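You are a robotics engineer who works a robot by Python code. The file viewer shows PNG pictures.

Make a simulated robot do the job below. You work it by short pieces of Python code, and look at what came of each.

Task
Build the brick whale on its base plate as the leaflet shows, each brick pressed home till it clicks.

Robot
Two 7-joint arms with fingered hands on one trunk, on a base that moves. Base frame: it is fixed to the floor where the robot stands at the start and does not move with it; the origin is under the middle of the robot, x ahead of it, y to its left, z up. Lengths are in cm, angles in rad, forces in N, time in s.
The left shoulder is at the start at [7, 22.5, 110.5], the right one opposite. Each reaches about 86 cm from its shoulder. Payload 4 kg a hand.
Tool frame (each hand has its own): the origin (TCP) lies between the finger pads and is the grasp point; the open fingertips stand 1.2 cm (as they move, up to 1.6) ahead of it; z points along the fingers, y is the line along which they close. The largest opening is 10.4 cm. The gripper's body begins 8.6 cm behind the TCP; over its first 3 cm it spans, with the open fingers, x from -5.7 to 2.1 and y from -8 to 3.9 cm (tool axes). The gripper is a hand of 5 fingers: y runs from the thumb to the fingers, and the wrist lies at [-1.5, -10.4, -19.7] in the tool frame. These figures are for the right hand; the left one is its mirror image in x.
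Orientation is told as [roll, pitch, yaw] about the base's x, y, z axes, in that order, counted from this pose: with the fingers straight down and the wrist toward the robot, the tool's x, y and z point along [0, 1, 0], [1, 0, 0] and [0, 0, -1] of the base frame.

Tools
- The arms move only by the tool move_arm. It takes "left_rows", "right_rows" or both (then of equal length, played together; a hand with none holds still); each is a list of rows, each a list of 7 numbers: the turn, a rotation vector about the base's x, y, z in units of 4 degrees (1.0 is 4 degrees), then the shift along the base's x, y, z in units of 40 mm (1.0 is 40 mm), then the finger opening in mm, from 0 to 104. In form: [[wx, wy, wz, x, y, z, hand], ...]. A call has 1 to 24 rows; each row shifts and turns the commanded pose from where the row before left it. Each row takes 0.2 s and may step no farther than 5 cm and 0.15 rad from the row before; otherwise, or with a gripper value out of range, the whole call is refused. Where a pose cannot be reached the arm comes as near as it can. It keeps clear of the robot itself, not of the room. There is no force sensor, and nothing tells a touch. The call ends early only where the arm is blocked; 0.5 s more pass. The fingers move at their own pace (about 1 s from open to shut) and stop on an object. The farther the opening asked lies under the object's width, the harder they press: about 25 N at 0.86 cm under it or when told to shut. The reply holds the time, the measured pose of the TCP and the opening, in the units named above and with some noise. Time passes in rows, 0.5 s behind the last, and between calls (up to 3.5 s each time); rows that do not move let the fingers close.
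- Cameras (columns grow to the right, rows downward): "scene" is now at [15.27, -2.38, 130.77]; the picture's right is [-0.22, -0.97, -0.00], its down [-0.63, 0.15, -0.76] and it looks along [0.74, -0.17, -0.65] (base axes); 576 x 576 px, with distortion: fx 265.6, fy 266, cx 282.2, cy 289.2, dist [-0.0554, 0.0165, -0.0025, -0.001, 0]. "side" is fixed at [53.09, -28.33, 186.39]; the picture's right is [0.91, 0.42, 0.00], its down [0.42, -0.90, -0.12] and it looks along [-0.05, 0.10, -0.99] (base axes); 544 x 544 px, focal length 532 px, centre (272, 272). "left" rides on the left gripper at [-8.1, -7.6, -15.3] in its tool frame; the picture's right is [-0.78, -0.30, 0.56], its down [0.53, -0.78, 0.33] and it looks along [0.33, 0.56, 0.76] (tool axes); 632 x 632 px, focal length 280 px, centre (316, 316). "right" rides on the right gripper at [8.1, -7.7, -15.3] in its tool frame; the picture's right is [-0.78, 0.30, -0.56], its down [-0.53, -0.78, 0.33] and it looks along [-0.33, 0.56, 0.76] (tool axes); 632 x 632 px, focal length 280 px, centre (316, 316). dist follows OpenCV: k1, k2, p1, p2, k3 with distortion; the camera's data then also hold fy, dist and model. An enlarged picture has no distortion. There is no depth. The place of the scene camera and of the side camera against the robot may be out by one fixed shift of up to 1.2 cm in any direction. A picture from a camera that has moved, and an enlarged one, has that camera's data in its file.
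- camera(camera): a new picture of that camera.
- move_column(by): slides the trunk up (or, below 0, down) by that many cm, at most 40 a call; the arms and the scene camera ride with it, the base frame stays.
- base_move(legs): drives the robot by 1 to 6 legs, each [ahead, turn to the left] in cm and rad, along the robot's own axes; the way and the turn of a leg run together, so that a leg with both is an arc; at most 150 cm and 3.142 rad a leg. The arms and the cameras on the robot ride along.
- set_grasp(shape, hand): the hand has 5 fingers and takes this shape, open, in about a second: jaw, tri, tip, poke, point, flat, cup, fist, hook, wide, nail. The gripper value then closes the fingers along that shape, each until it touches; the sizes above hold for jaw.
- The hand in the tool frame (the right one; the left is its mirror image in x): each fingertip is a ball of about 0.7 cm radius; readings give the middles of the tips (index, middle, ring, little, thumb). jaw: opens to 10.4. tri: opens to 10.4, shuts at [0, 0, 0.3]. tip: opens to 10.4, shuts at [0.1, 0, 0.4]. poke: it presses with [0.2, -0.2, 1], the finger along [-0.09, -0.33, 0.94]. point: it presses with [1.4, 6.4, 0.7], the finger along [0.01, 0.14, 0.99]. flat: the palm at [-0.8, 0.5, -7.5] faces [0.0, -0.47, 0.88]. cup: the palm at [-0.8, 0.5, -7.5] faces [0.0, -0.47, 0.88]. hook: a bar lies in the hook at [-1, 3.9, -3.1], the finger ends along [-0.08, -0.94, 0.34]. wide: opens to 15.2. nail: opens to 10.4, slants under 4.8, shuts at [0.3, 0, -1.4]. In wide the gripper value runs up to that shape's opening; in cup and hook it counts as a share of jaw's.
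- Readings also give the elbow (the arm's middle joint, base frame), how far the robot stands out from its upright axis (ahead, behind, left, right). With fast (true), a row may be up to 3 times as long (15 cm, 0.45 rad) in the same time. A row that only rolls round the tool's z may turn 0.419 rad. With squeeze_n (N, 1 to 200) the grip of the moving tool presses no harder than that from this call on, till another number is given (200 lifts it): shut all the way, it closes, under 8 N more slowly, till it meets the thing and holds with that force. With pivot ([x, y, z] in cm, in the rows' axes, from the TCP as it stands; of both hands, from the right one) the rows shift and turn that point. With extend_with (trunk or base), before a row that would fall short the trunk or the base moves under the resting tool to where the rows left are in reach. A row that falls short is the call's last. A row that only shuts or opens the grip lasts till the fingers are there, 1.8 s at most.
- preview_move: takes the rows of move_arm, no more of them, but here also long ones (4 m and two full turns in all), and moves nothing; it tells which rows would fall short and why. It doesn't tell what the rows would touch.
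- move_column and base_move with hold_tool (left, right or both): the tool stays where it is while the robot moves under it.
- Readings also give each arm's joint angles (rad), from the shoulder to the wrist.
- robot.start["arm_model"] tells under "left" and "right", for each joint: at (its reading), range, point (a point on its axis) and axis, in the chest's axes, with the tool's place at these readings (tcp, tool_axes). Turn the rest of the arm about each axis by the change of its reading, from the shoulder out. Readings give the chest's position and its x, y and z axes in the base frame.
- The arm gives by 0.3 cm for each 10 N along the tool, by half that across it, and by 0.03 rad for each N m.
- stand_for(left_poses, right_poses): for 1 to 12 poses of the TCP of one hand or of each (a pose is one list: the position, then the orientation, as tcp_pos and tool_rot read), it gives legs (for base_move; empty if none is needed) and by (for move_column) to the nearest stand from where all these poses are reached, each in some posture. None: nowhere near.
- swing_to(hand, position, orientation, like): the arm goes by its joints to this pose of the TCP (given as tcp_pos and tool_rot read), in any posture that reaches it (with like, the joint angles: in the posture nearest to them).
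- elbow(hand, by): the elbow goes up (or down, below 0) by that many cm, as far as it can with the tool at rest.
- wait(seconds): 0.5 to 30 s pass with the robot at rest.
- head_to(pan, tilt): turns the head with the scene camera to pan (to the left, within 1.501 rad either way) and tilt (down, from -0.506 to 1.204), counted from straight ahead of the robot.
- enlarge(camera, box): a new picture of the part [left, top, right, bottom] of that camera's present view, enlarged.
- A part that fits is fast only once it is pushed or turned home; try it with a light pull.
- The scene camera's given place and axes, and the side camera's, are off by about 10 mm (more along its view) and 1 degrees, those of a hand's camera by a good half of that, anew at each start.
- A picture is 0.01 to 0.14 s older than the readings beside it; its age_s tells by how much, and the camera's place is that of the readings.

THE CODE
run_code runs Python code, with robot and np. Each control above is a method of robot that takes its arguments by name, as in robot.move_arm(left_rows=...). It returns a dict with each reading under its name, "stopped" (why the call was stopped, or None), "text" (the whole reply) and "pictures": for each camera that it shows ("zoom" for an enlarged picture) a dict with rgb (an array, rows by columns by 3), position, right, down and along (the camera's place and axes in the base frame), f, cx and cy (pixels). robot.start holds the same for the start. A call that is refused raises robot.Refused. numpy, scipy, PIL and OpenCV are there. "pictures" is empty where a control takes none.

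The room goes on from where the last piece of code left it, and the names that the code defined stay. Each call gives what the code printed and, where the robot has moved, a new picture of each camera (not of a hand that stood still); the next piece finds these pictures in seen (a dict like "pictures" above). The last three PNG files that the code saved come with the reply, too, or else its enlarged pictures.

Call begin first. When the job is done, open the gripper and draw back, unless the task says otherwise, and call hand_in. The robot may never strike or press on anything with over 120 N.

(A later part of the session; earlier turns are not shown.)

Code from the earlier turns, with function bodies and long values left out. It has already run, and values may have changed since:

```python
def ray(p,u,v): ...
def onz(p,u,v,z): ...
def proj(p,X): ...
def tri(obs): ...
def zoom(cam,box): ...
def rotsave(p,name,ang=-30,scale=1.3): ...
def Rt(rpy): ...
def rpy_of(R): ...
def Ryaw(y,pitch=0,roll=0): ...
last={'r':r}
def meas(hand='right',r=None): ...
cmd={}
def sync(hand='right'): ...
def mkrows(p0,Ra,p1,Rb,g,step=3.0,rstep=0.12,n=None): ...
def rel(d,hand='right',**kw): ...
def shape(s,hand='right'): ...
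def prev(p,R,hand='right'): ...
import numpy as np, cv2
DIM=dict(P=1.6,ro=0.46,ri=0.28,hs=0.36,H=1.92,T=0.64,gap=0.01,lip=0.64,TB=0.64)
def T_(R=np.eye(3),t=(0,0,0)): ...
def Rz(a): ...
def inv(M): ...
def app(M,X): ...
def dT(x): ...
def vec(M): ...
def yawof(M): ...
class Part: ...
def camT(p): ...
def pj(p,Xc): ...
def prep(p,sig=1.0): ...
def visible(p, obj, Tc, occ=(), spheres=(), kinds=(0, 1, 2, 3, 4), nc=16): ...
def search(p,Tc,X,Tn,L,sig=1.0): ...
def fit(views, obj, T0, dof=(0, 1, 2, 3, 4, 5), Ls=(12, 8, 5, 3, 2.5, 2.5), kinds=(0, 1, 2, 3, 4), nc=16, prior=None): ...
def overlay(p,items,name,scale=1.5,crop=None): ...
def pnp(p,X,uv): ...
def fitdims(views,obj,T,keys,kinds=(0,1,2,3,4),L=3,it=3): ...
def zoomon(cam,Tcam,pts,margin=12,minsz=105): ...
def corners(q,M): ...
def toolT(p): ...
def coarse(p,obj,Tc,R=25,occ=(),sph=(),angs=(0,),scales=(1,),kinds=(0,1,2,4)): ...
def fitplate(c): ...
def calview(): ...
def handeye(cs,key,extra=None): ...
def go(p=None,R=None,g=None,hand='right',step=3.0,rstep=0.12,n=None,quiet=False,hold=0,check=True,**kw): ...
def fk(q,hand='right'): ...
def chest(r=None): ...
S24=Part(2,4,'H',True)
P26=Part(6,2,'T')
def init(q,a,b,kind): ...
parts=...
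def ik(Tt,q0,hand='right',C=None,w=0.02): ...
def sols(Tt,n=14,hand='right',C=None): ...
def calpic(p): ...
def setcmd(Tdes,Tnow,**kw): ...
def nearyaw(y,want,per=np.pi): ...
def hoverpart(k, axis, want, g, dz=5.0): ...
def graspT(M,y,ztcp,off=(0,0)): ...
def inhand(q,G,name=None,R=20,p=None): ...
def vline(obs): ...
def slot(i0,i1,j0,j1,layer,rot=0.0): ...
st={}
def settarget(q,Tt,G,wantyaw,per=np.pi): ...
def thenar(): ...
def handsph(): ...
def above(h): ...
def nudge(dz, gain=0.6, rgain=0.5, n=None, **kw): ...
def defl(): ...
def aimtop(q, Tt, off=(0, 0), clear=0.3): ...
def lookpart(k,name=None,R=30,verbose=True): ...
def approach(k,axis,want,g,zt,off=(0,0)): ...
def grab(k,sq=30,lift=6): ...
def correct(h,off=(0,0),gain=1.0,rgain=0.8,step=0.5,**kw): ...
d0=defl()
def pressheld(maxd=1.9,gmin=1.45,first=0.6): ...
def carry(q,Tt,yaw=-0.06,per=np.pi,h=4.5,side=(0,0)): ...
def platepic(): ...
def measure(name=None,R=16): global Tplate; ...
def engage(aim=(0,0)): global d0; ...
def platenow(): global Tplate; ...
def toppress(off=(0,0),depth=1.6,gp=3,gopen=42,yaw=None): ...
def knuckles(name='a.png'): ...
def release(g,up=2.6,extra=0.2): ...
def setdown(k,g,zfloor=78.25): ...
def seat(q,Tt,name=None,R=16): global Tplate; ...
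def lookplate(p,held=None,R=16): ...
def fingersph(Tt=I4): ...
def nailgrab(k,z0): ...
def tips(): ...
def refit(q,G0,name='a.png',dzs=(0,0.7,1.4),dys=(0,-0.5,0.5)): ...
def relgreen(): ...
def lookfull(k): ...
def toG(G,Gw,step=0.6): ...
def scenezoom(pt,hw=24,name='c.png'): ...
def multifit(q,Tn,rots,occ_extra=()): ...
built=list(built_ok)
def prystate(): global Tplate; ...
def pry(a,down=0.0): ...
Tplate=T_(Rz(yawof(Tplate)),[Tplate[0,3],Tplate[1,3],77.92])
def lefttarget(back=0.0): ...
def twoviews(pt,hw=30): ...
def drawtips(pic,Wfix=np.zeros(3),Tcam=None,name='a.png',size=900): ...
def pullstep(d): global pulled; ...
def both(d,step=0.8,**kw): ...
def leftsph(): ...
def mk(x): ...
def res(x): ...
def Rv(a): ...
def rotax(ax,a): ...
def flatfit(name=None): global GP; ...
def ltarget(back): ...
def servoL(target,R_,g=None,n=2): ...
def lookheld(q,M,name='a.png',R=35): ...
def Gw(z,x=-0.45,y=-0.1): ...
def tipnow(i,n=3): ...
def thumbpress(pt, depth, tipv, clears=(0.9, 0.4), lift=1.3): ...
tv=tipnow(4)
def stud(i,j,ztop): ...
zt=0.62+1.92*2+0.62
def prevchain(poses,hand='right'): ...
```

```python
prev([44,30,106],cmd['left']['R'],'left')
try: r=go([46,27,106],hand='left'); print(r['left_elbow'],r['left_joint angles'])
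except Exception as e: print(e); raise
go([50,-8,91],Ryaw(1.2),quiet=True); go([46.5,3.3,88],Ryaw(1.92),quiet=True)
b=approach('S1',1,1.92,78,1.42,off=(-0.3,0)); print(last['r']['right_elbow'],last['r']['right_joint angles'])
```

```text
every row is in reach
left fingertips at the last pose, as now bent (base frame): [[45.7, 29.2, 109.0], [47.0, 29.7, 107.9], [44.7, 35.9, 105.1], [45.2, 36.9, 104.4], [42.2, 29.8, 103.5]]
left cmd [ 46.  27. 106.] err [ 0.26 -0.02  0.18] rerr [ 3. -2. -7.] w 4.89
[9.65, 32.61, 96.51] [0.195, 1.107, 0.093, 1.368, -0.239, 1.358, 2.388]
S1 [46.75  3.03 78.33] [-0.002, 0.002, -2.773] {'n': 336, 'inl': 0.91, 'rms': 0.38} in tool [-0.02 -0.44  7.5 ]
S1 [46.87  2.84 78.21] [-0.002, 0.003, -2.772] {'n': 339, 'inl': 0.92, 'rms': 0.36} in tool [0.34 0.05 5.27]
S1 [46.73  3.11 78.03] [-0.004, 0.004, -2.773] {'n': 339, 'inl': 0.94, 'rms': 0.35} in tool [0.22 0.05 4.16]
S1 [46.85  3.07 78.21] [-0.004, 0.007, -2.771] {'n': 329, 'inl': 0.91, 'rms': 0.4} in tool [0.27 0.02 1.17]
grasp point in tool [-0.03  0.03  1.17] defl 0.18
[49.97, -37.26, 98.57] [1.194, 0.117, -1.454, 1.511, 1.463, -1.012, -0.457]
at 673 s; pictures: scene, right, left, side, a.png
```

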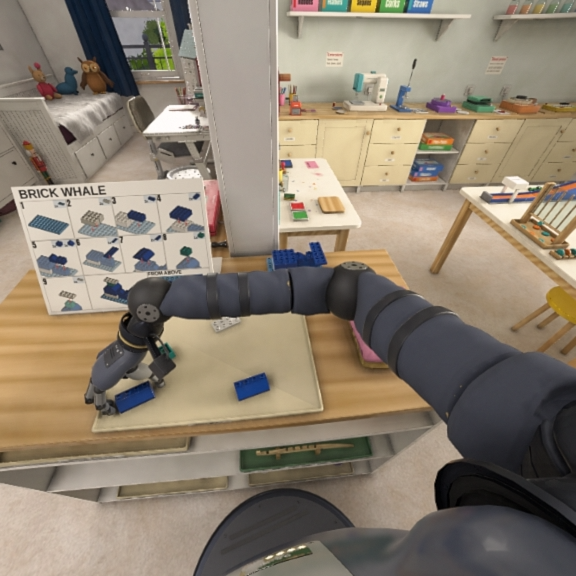

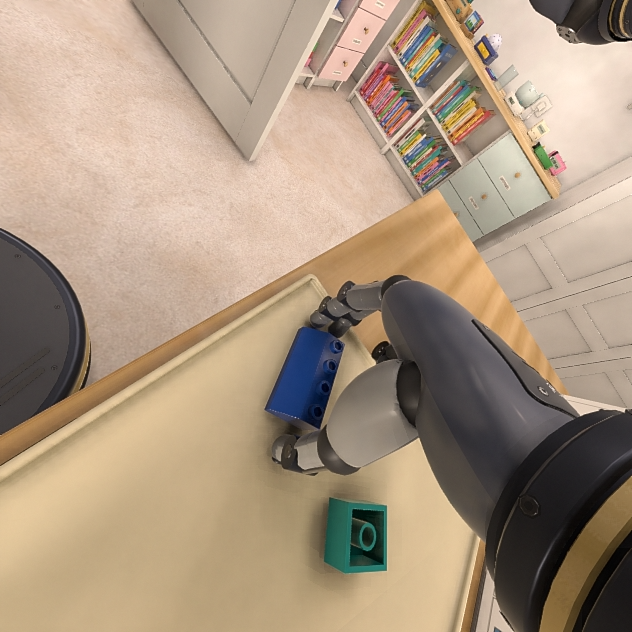

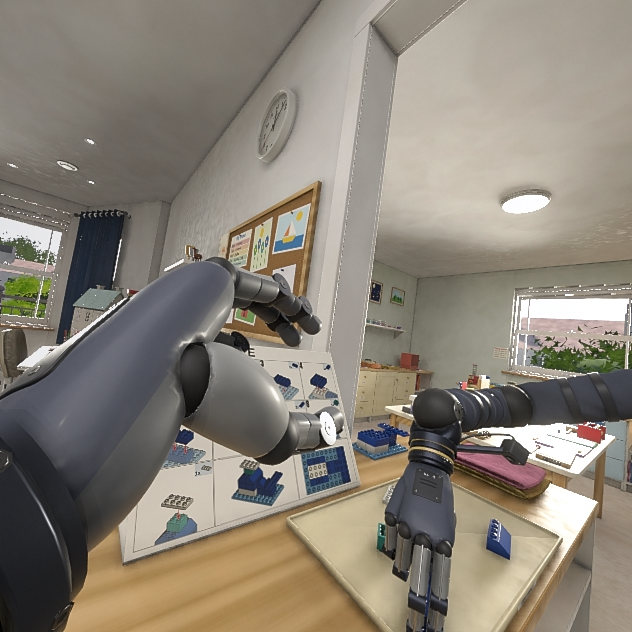

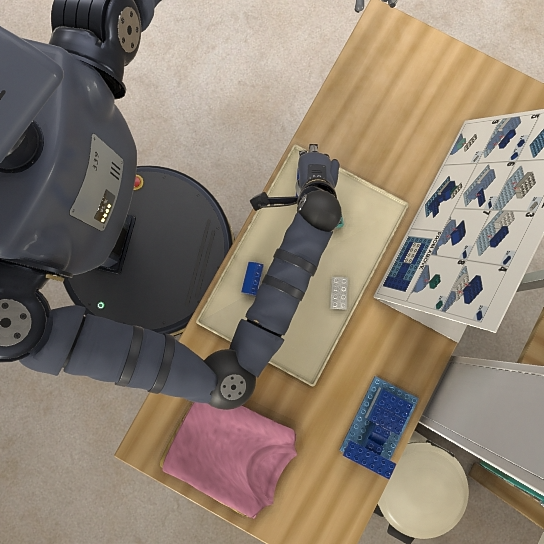

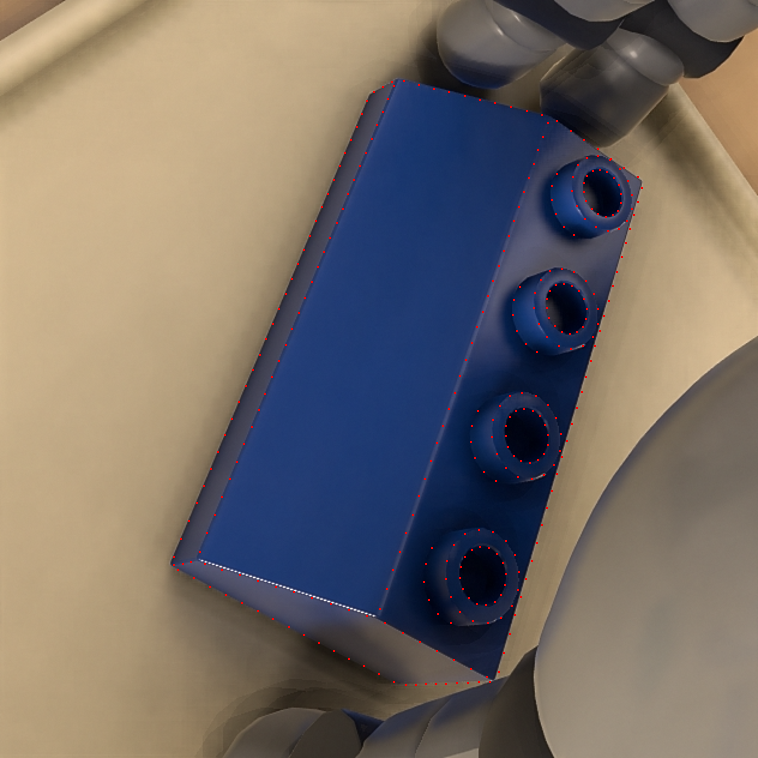

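```python
rel([0,0,0.35],quiet=True); G=lookfull('S1'); st['G']=G
grab('S1',25,5)
go([50,-5,85],Ryaw(2.2),quiet=True); go([52,-11.5,83.5],Ryaw(2.6),quiet=True); print(last['r']['right_elbow'],last['r']['right_joint angles'])
st['G']=inhand(S24,st['G'])
setdown('S1',78)
```

```text
S1 in tool [ 0.17 -0.03  1.4 ] up [ 3. -1.] yaw -0.001 0.92
w 5.4 [[0.92, 3.75, 0.47], [-0.91, 3.67, 0.41], [-0.02, -3.49, 0.35]]
in hand [0.16 0.05 1.44] up axis (mrad) [  9. -12.] yaw 0.0011 {'n': 306, 'inl': 0.92, 'rms': 0.4}
w 5.29
[50.69, -45.14, 100.63] [1.232, 0.349, -1.309, 1.494, 1.866, -1.508, -1.309]
in hand [0.16 0.06 1.45] up axis (mrad) [  3. -13.] yaw 0.0009 {'n': 304, 'inl': 0.89, 'rms': 0.45}
S1 [ 51.51 -12.05  78.33] [-0.005, -0.001, -2.114] {'n': 339, 'inl': 0.82, 'rms': 0.41} in tool [ 0.43 -0.03  7.25]
at 686 s; pictures: scene, right, side, a.png, b.png
```

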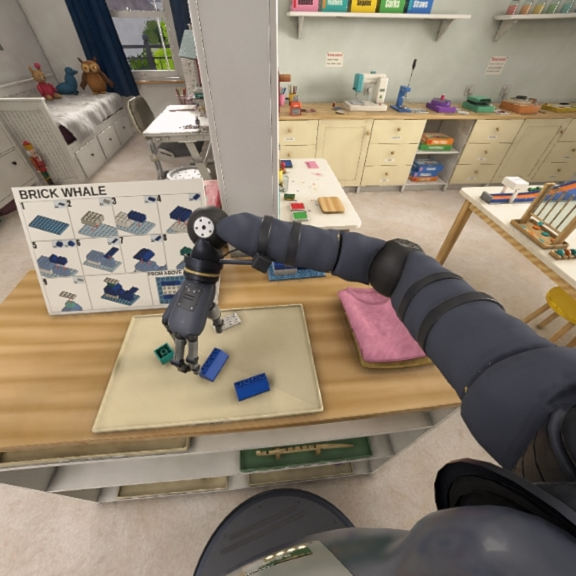

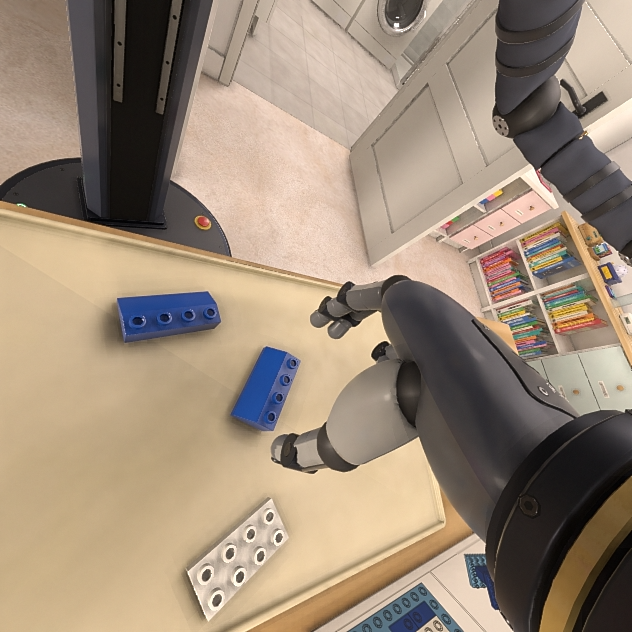

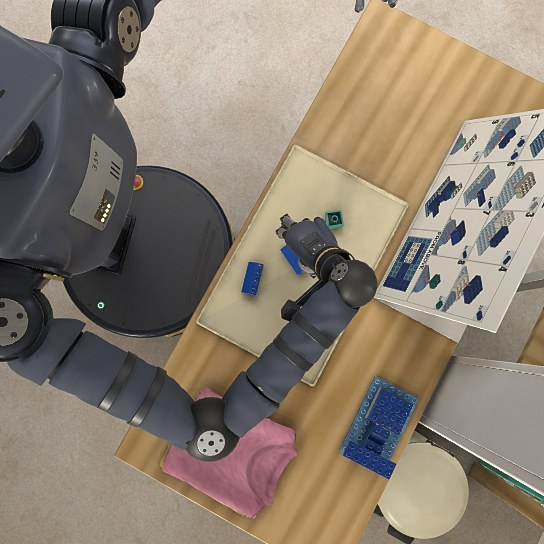

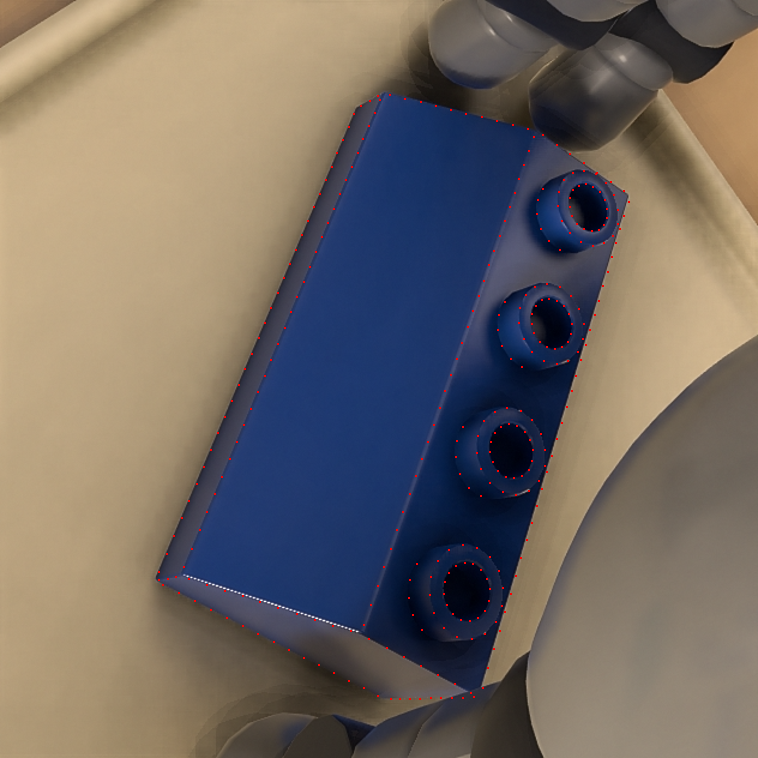

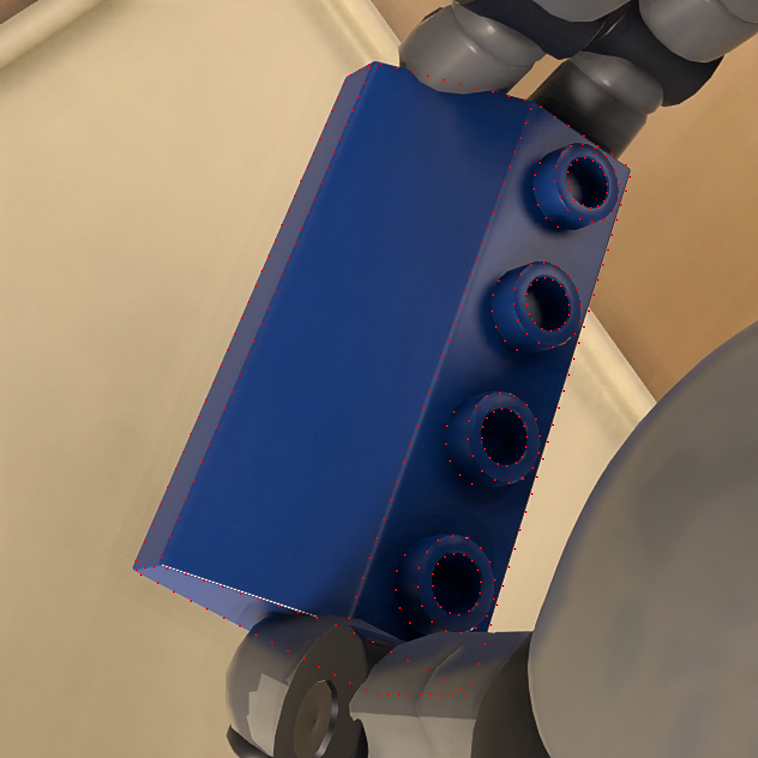

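```python
go([52,-11.5,88],Ryaw(1.0),quiet=True); go([51.7,-12,87],Ryaw(-0.54),quiet=True); print(last['r']['right_elbow'],last['r']['right_joint angles'])
b=approach('S1',1,-0.54,78,1.6,off=(-0.25,0))
G=lookfull('S1')
if abs(G[2,3]-1.5)>0.12 or abs(G[0,3]+0.25)>0.15: toG(G,T_(np.diag([-1,1,-1.]),[-0.25,0,1.5])); G=lookfull('S1')
st['G']=G; grab('S1',25,6); print(st['G'])
```

```text
[52.36, -37.38, 109.3] [1.538, 0.134, -1.656, 1.913, 1.107, -2.016, 2.436]
S1 [ 51.43 -11.98  78.34] [-0.001, -0.007, -2.116] {'n': 342, 'inl': 0.93, 'rms': 0.34} in tool [ 0.19 -0.06  7.32]
S1 [ 51.46 -12.03  78.28] [-0.001, -0.006, -2.114] {'n': 333, 'inl': 0.93, 'rms': 0.35} in tool [-0.22 -0.07  5.28]
S1 [ 51.52 -12.1   78.21] [0.0, -0.007, -2.115] {'n': 336, 'inl': 0.92, 'rms': 0.37} in tool [-0.37  0.01  4.07]
S1 [ 51.59 -11.99  78.36] [0.003, -0.007, -2.115] {'n': 347, 'inl': 0.84, 'rms': 0.34} in tool [-0.18 -0.01  1.52]
grasp point in tool [ 0.07 -0.01  1.52] defl 0.16
S1 in tool [-0.18 -0.01  1.52] up [4. 0.] yaw -3.14 0.86
w 6.36 [[0.94, 3.66, 0.37], [-0.83, 3.68, 0.41], [0.03, -4.18, 0.25]]
in hand [-0.1  -0.24  1.5 ] up axis (mrad) [ 9. -7.] yaw 3.1311 {'n': 305, 'inl': 0.87, 'rms': 0.38}
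w 5.25
[[-1.    0.01  0.01 -0.1 ]
 [ 0.01  1.   -0.01 -0.24]
 [-0.01 -0.01 -1.    1.5 ]
 [ 0.    0.    0.    1.  ]]
at 700 s; pictures: scene, right, side, a.png, b.png
```

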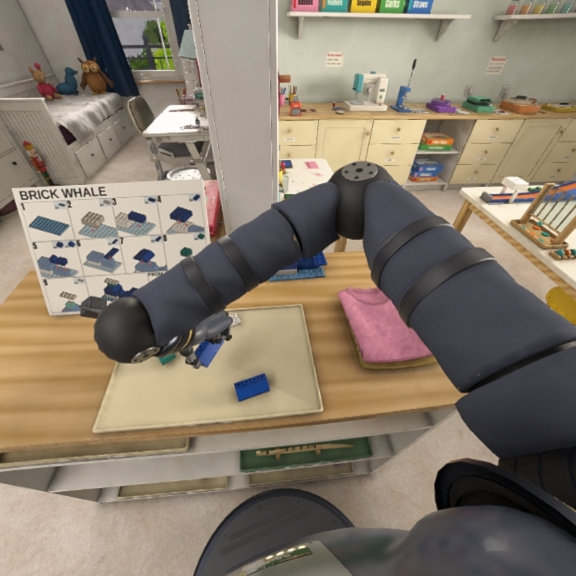

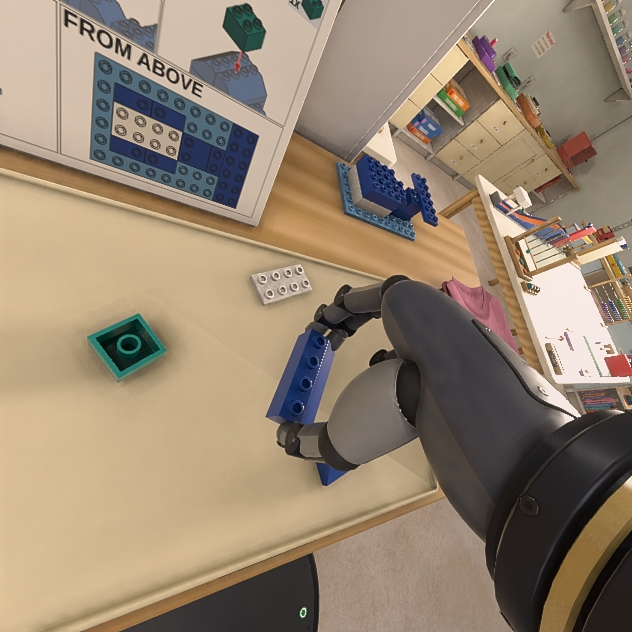

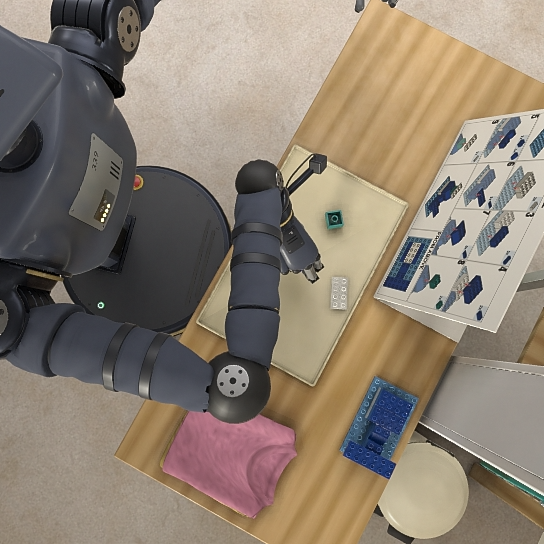

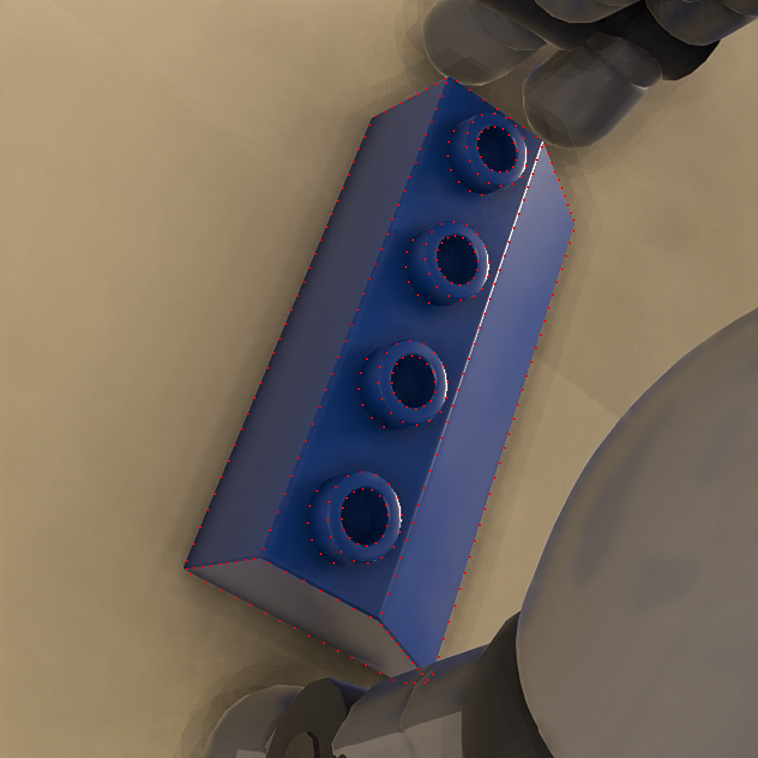

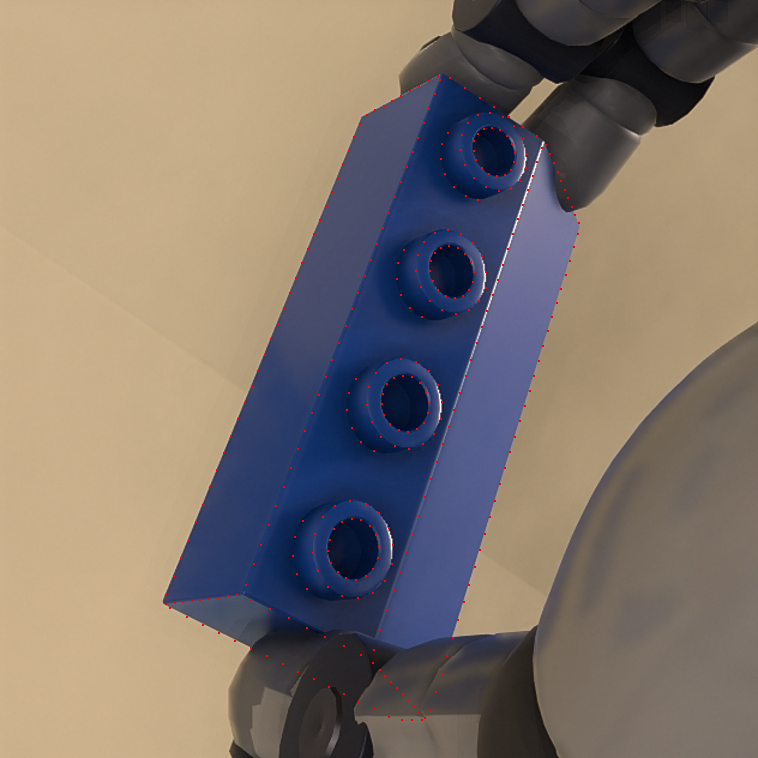

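```python
go([54,-18,89],Ryaw(-0.2),quiet=True)
carry(S24,slot(3,4,1,4,2,0),yaw=-0.03,per=2*np.pi,h=3.5)
correct(1.6,step=0.8); E=measure()
correct(0.8); E=measure('a.png'); tips(); knuckles('b.png')
```

```text
in hand [-0.06 -0.24  1.51] up axis (mrad) [-2. -6.] yaw -3.1323 {'n': 304, 'inl': 0.9, 'rms': 0.41}
tool yaw -0.023
off [0.398, 0.119, 3.336] rot [-6.  3. 13.] | G [-0.07 -0.23  1.5 ] | plate [ 80.04 -34.84  77.94] -1.604 | 0.85 0.86 303
off [-0.096, -0.162, 1.839] rot [-5.  5.  3.] | G [-0.07 -0.24  1.49] | plate [ 80.13 -34.78  78.02] -1.602 | 0.83 0.86 303
off [0.13, -0.104, 0.788] rot [ 1. -2. -2.] | G [-0.07 -0.23  1.49] | plate [ 80.02 -34.77  78.03] -1.602 | 0.82 0.86 303
w 5.17 [[0.94, 3.33, 0.36], [-0.9, 3.38, 0.42], [-0.01, -3.76, 0.32]]
at 708 s; pictures: scene, right, side, a.png, b.png
```

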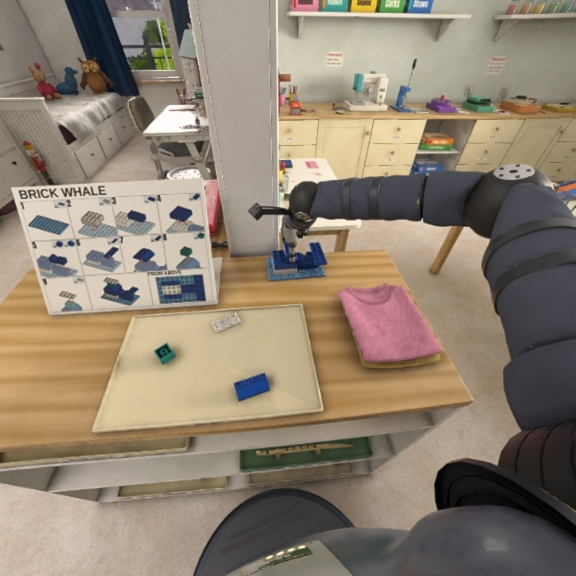

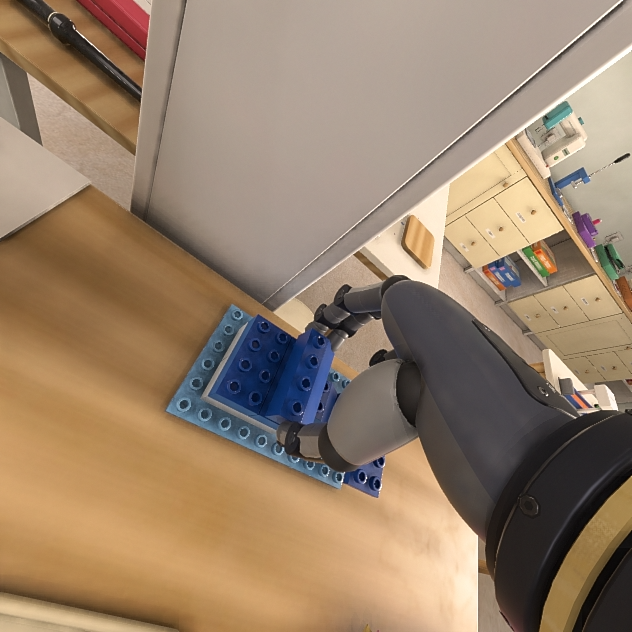

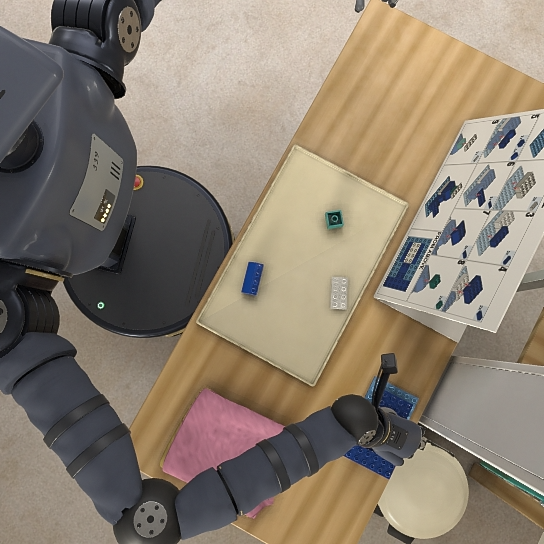

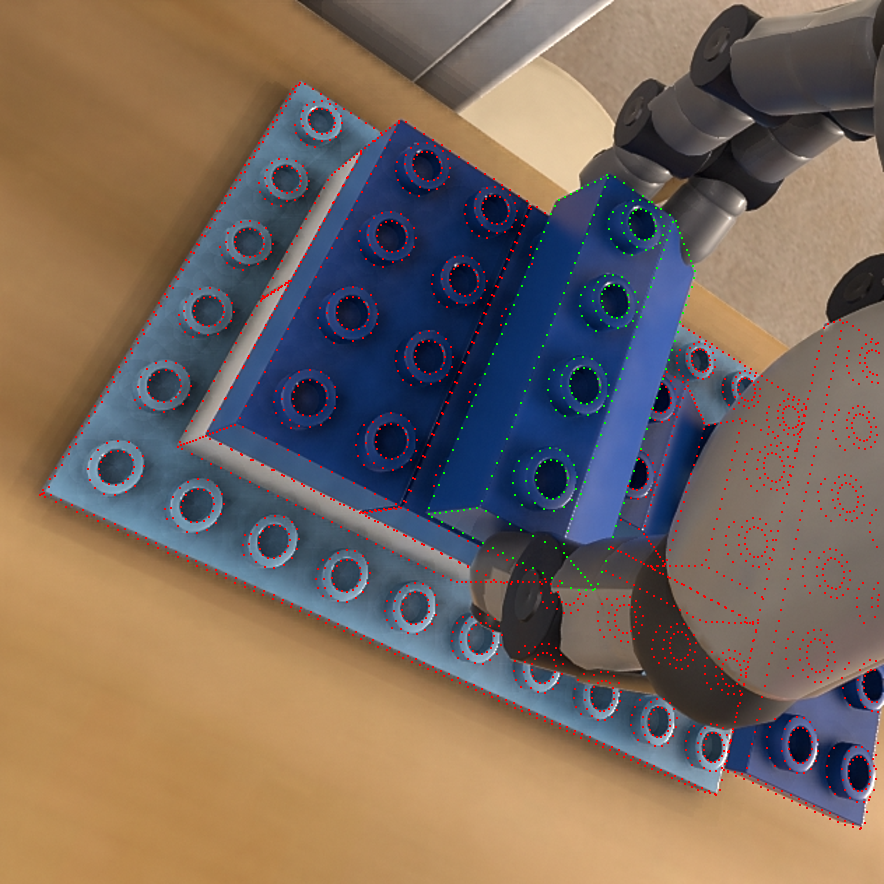

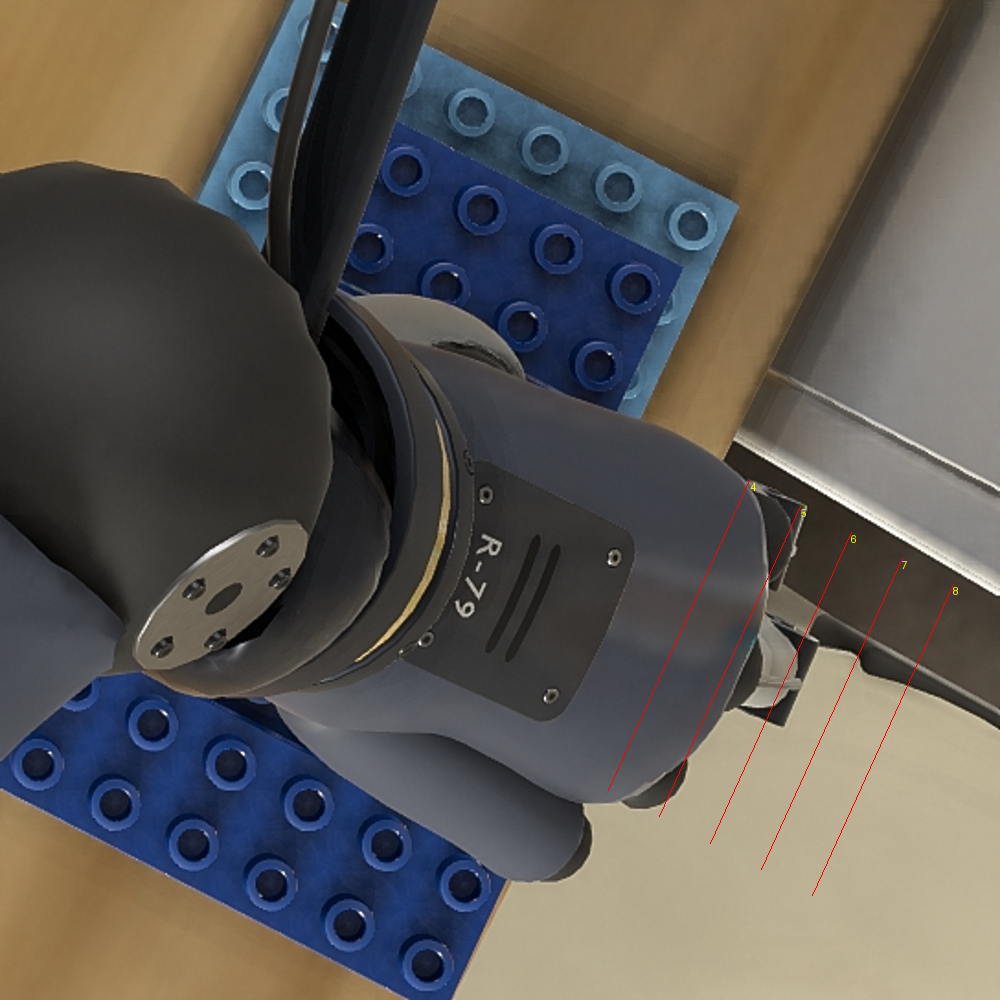

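```python
E=engage()
pressheld(maxd=1.9,gmin=1.0,first=0.6); tips()
```

```text
off [0.022, -0.017, 0.554] rot [ 1. -2. -2.] | G [-0.07 -0.23  1.5 ] | plate [ 80.08 -34.81  77.91] -1.601 | 0.83 0.85 303
off [-0.06, 0.01, 0.45] rot [ 2. -2. -2.] | G [-0.07 -0.23  1.5 ] | plate [ 80.1  -34.83  77.94] -1.602 | 0.82 0.86 303
off [0.03, 0.008, 0.328] rot [ 4. -8. -0.] | G [-0.08 -0.24  1.48] | plate [ 80.23 -34.84  77.96] -1.604 | 0.82 0.86 303
off [0.03, 0.009, 0.304] rot [  8. -21.  -0.] | G [-0.09 -0.27  1.43] | plate [ 80.06 -34.78  77.93] -1.604 | 0.82 0.87 303
   defl 0.83
off [0.029, 0.012, 0.283] rot [  9. -31.  -0.] | G [-0.11 -0.3   1.41] | plate [ 80.06 -34.79  77.93] -1.604 | 0.82 0.88 298
   defl 1.05
off [0.023, 0.01, 0.259] rot [ 11. -47.   0.] | G [-0.13 -0.33  1.38] | plate [ 80.14 -34.8   77.98] -1.604 | 0.82 0.83 301
   defl 1.22
off [-0.008, 0.021, 0.139] rot [ 18. -66.   3.] | G [-0.13 -0.35  1.38] | plate [ 80.13 -34.68  77.84] -1.603 | 0.83 0.82 308
   defl 1.23
off [-0.013, -0.016, 0.11] rot [  9. -41.  -1.] | G [-0.15 -0.36  1.33] | plate [ 80.06 -34.65  77.82] -1.604 | 0.82 0.79 308
   defl 1.38
off [-0.003, -0.021, 0.033] rot [ 2. -3. -2.] | G [-0.13 -0.4   1.29] | plate [ 80.06 -34.62  77.88] -1.603 | 0.82 0.86 309
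   defl 1.72
off [-0.003, -0.022, 0.036] rot [ 1. -4. -1.] | G [-0.13 -0.39  1.28] | plate [ 80.07 -34.62  77.87] -1.603 | 0.82 0.85 309
   defl 1.95
w 5.18 [[0.78, 3.3, 0.41], [-0.89, 3.31, 0.32], [-0.01, -3.84, 0.31]]
at 714 s; pictures: scene, right, left, side, a.png
```

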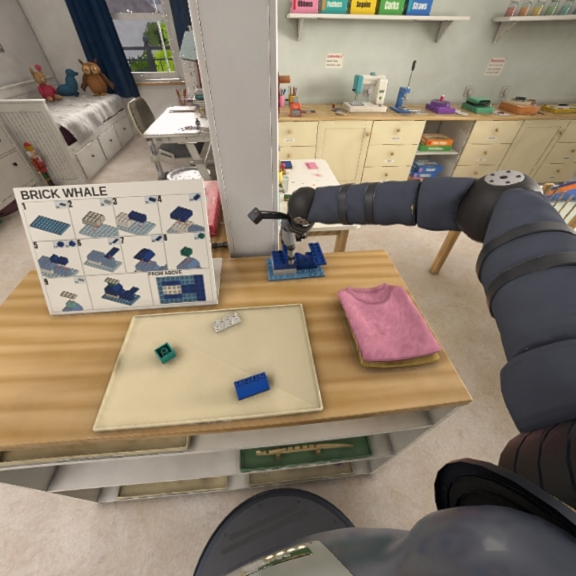

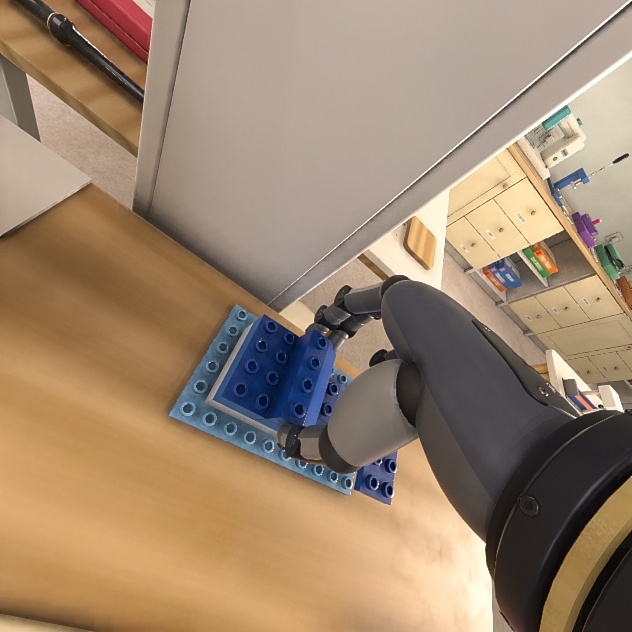

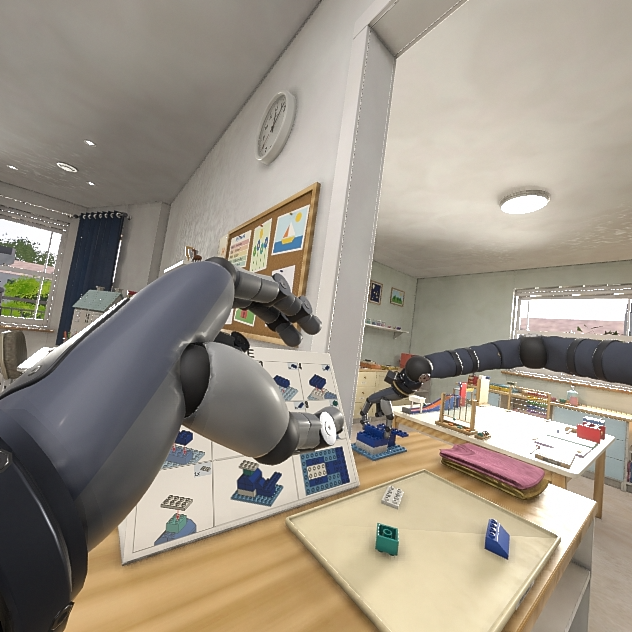

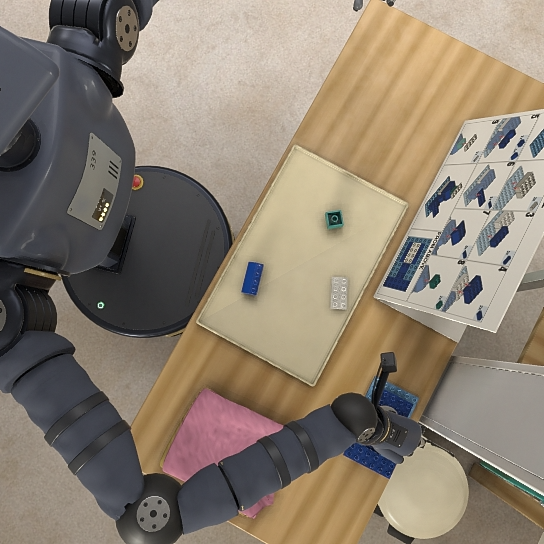

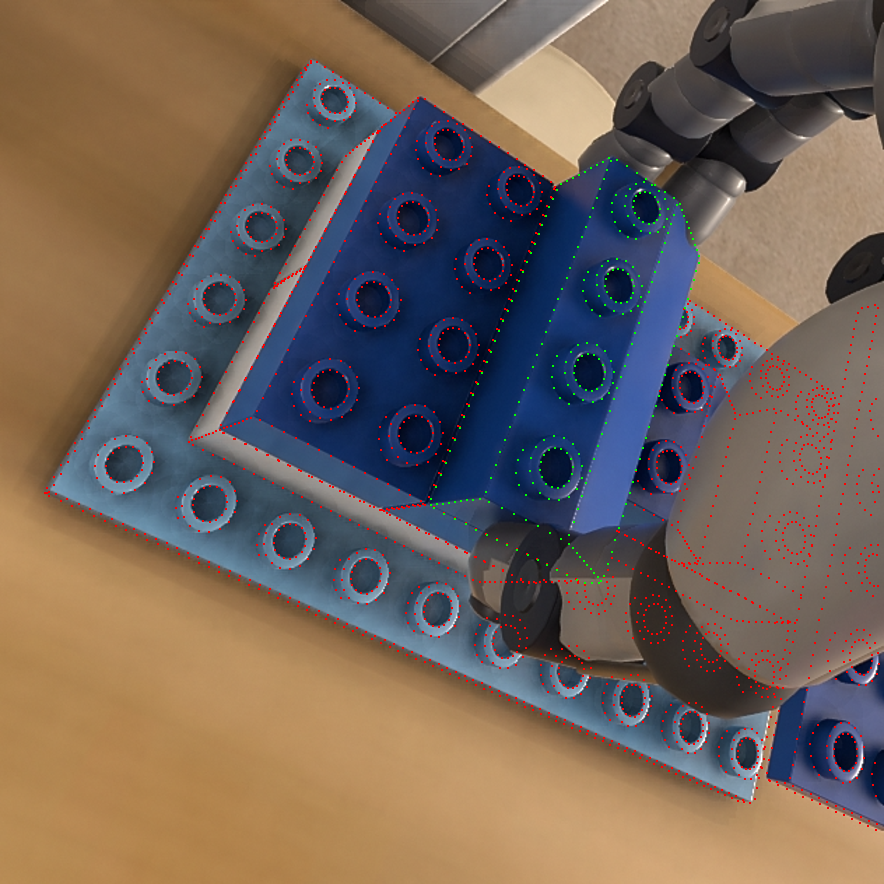

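```python
release(74,up=3.0,extra=0); sz=scenezoom(app(Tplate,st['Tt'][:3,3]),20,'b.png')
```

```text
SEAT free [0.006, -0.019, 0.031] [ 0. -4. -1.] | on studs: gap 0.012 tilt [6. 2.] | plate [ 79.9  -34.78  77.76] -1.596 | 0.8 0.9 0.79 326
at 717 s; pictures: scene, right, left, side, a.png, b.png
```

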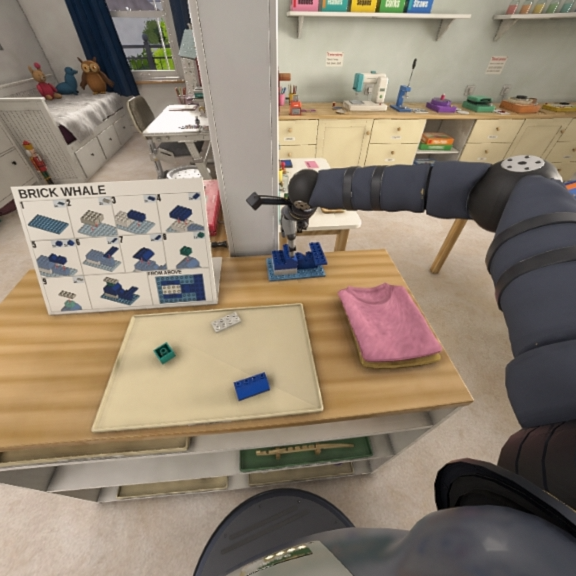

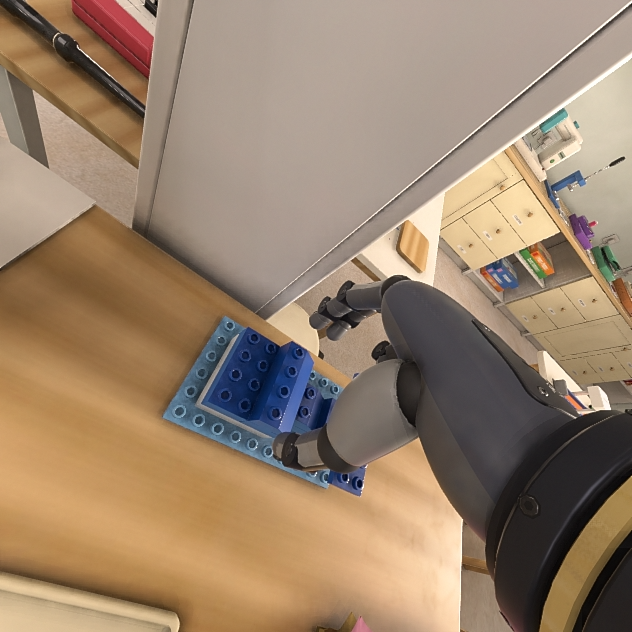

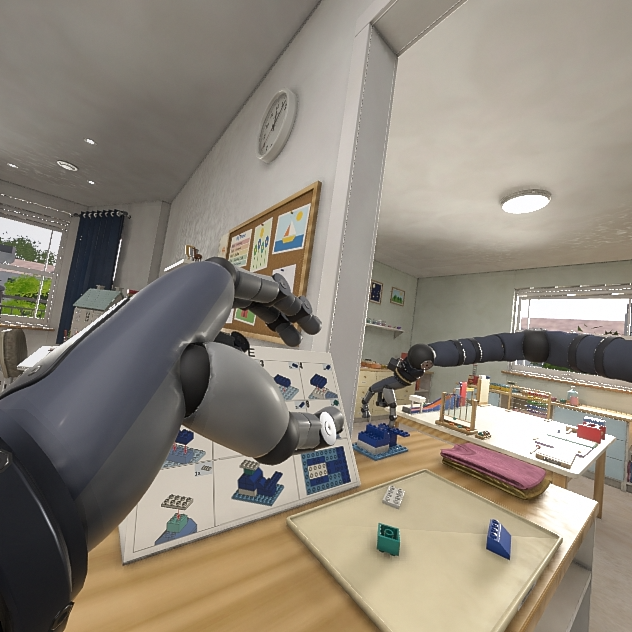

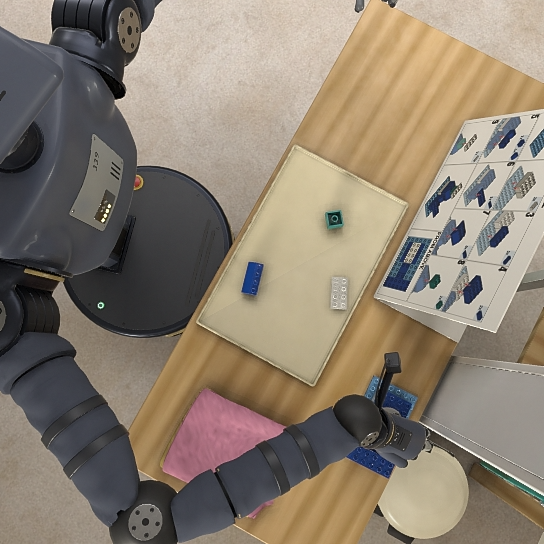

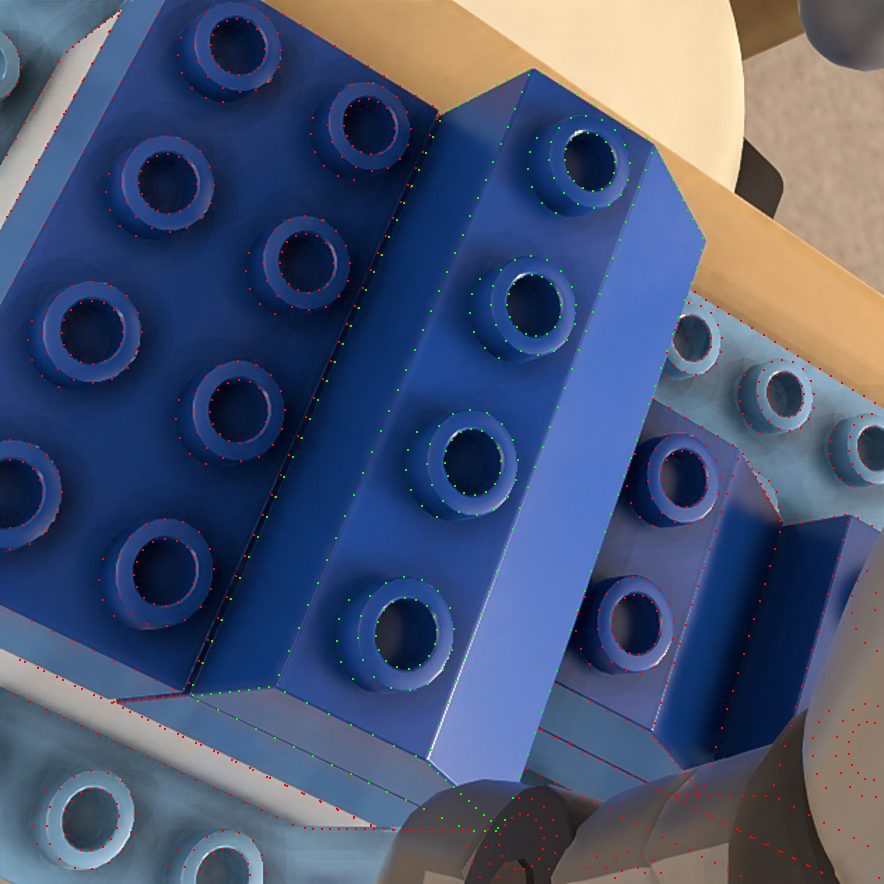

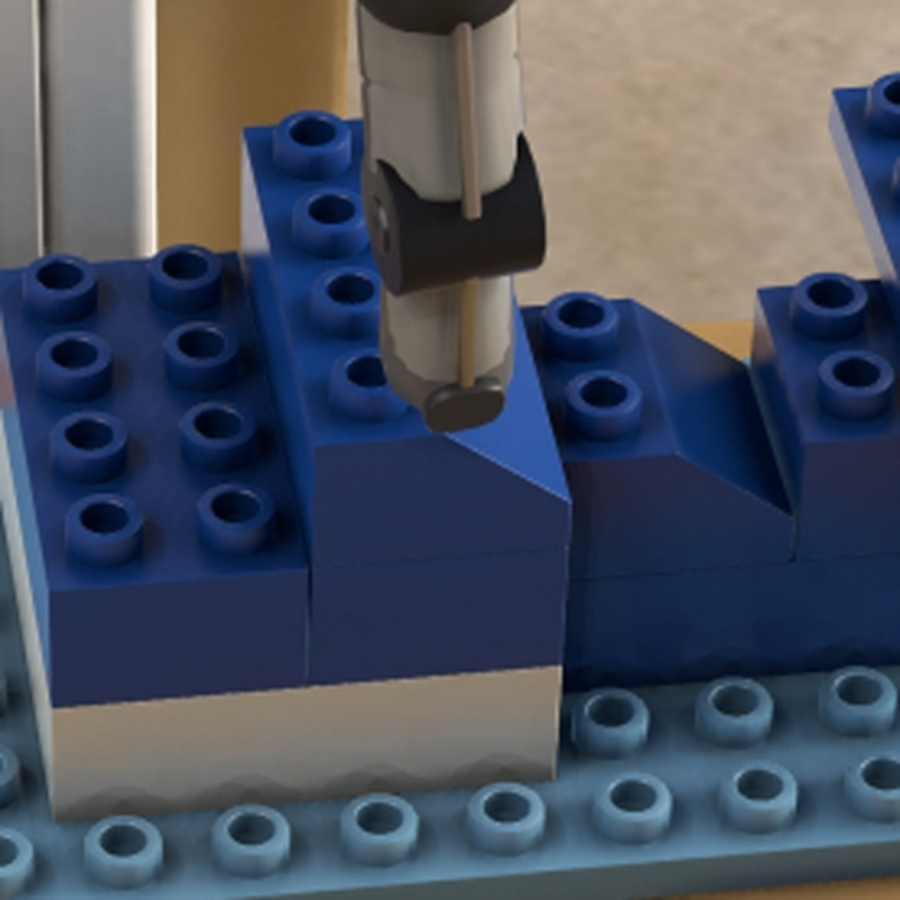

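```python
built.append((S24,st['Tt'])); del parts['S1']
go([72,-34,91],Ryaw(0.0),quiet=True); go([56,-26,90],Ryaw(0.9),g=78,quiet=True); go([45,-19.5,87],Ryaw(1.77),quiet=True)
b=approach('S2',1,1.77,78,1.6,off=(-0.15,0))
G=lookfull('S2')
if abs(G[2,3]-1.48)>0.1 or abs(G[0,3]-0.15)>0.12: toG(G,T_(np.diag([1,-1,-1.]),[0.15,0,1.48])); G=lookfull('S2')
st['G']=G; grab('S2',25,6); print(st['G'])
```

```text
S2 [ 45.44 -19.26  78.27] [-0.004, 0.001, -2.931] {'n': 332, 'inl': 0.9, 'rms': 0.35} in tool [-0.38 -0.07  7.48]
S2 [ 45.49 -19.11  78.29] [-0.004, 0.002, -2.932] {'n': 339, 'inl': 0.88, 'rms': 0.33} in tool [0.23 0.01 5.16]
S2 [ 45.49 -19.23  78.12] [-0.003, 0.001, -2.932] {'n': 339, 'inl': 0.87, 'rms': 0.37} in tool [0.06 0.05 4.03]
S2 [ 45.55 -19.18  78.25] [-0.002, 0.002, -2.931] {'n': 339, 'inl': 0.87, 'rms': 0.42} in tool [ 0.15 -0.06  1.71]
grasp point in tool [-0.   -0.06  1.71] defl 0.25
S2 in tool [ 0.15 -0.06  1.71] up [ 0. -1.] yaw -0.004 0.87
S2 in tool [ 0.27 -0.01  1.51] up [ 0. -2.] yaw 0.004 0.9
w 5.37 [[0.8, 3.61, 0.44], [-0.83, 3.61, 0.44], [-0.02, -3.68, 0.33]]
in hand [ 0.18 -0.06  1.42] up axis (mrad) [ 7. -8.] yaw -0.0055 {'n': 308, 'inl': 0.9, 'rms': 0.45}
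w 5.22
[[ 1.   -0.01  0.01  0.18]
 [-0.01 -1.   -0.01 -0.06]
 [ 0.01  0.01 -1.    1.42]
 [ 0.    0.    0.    1.  ]]
at 731 s; pictures: scene, right, side, a.png, b.png
```

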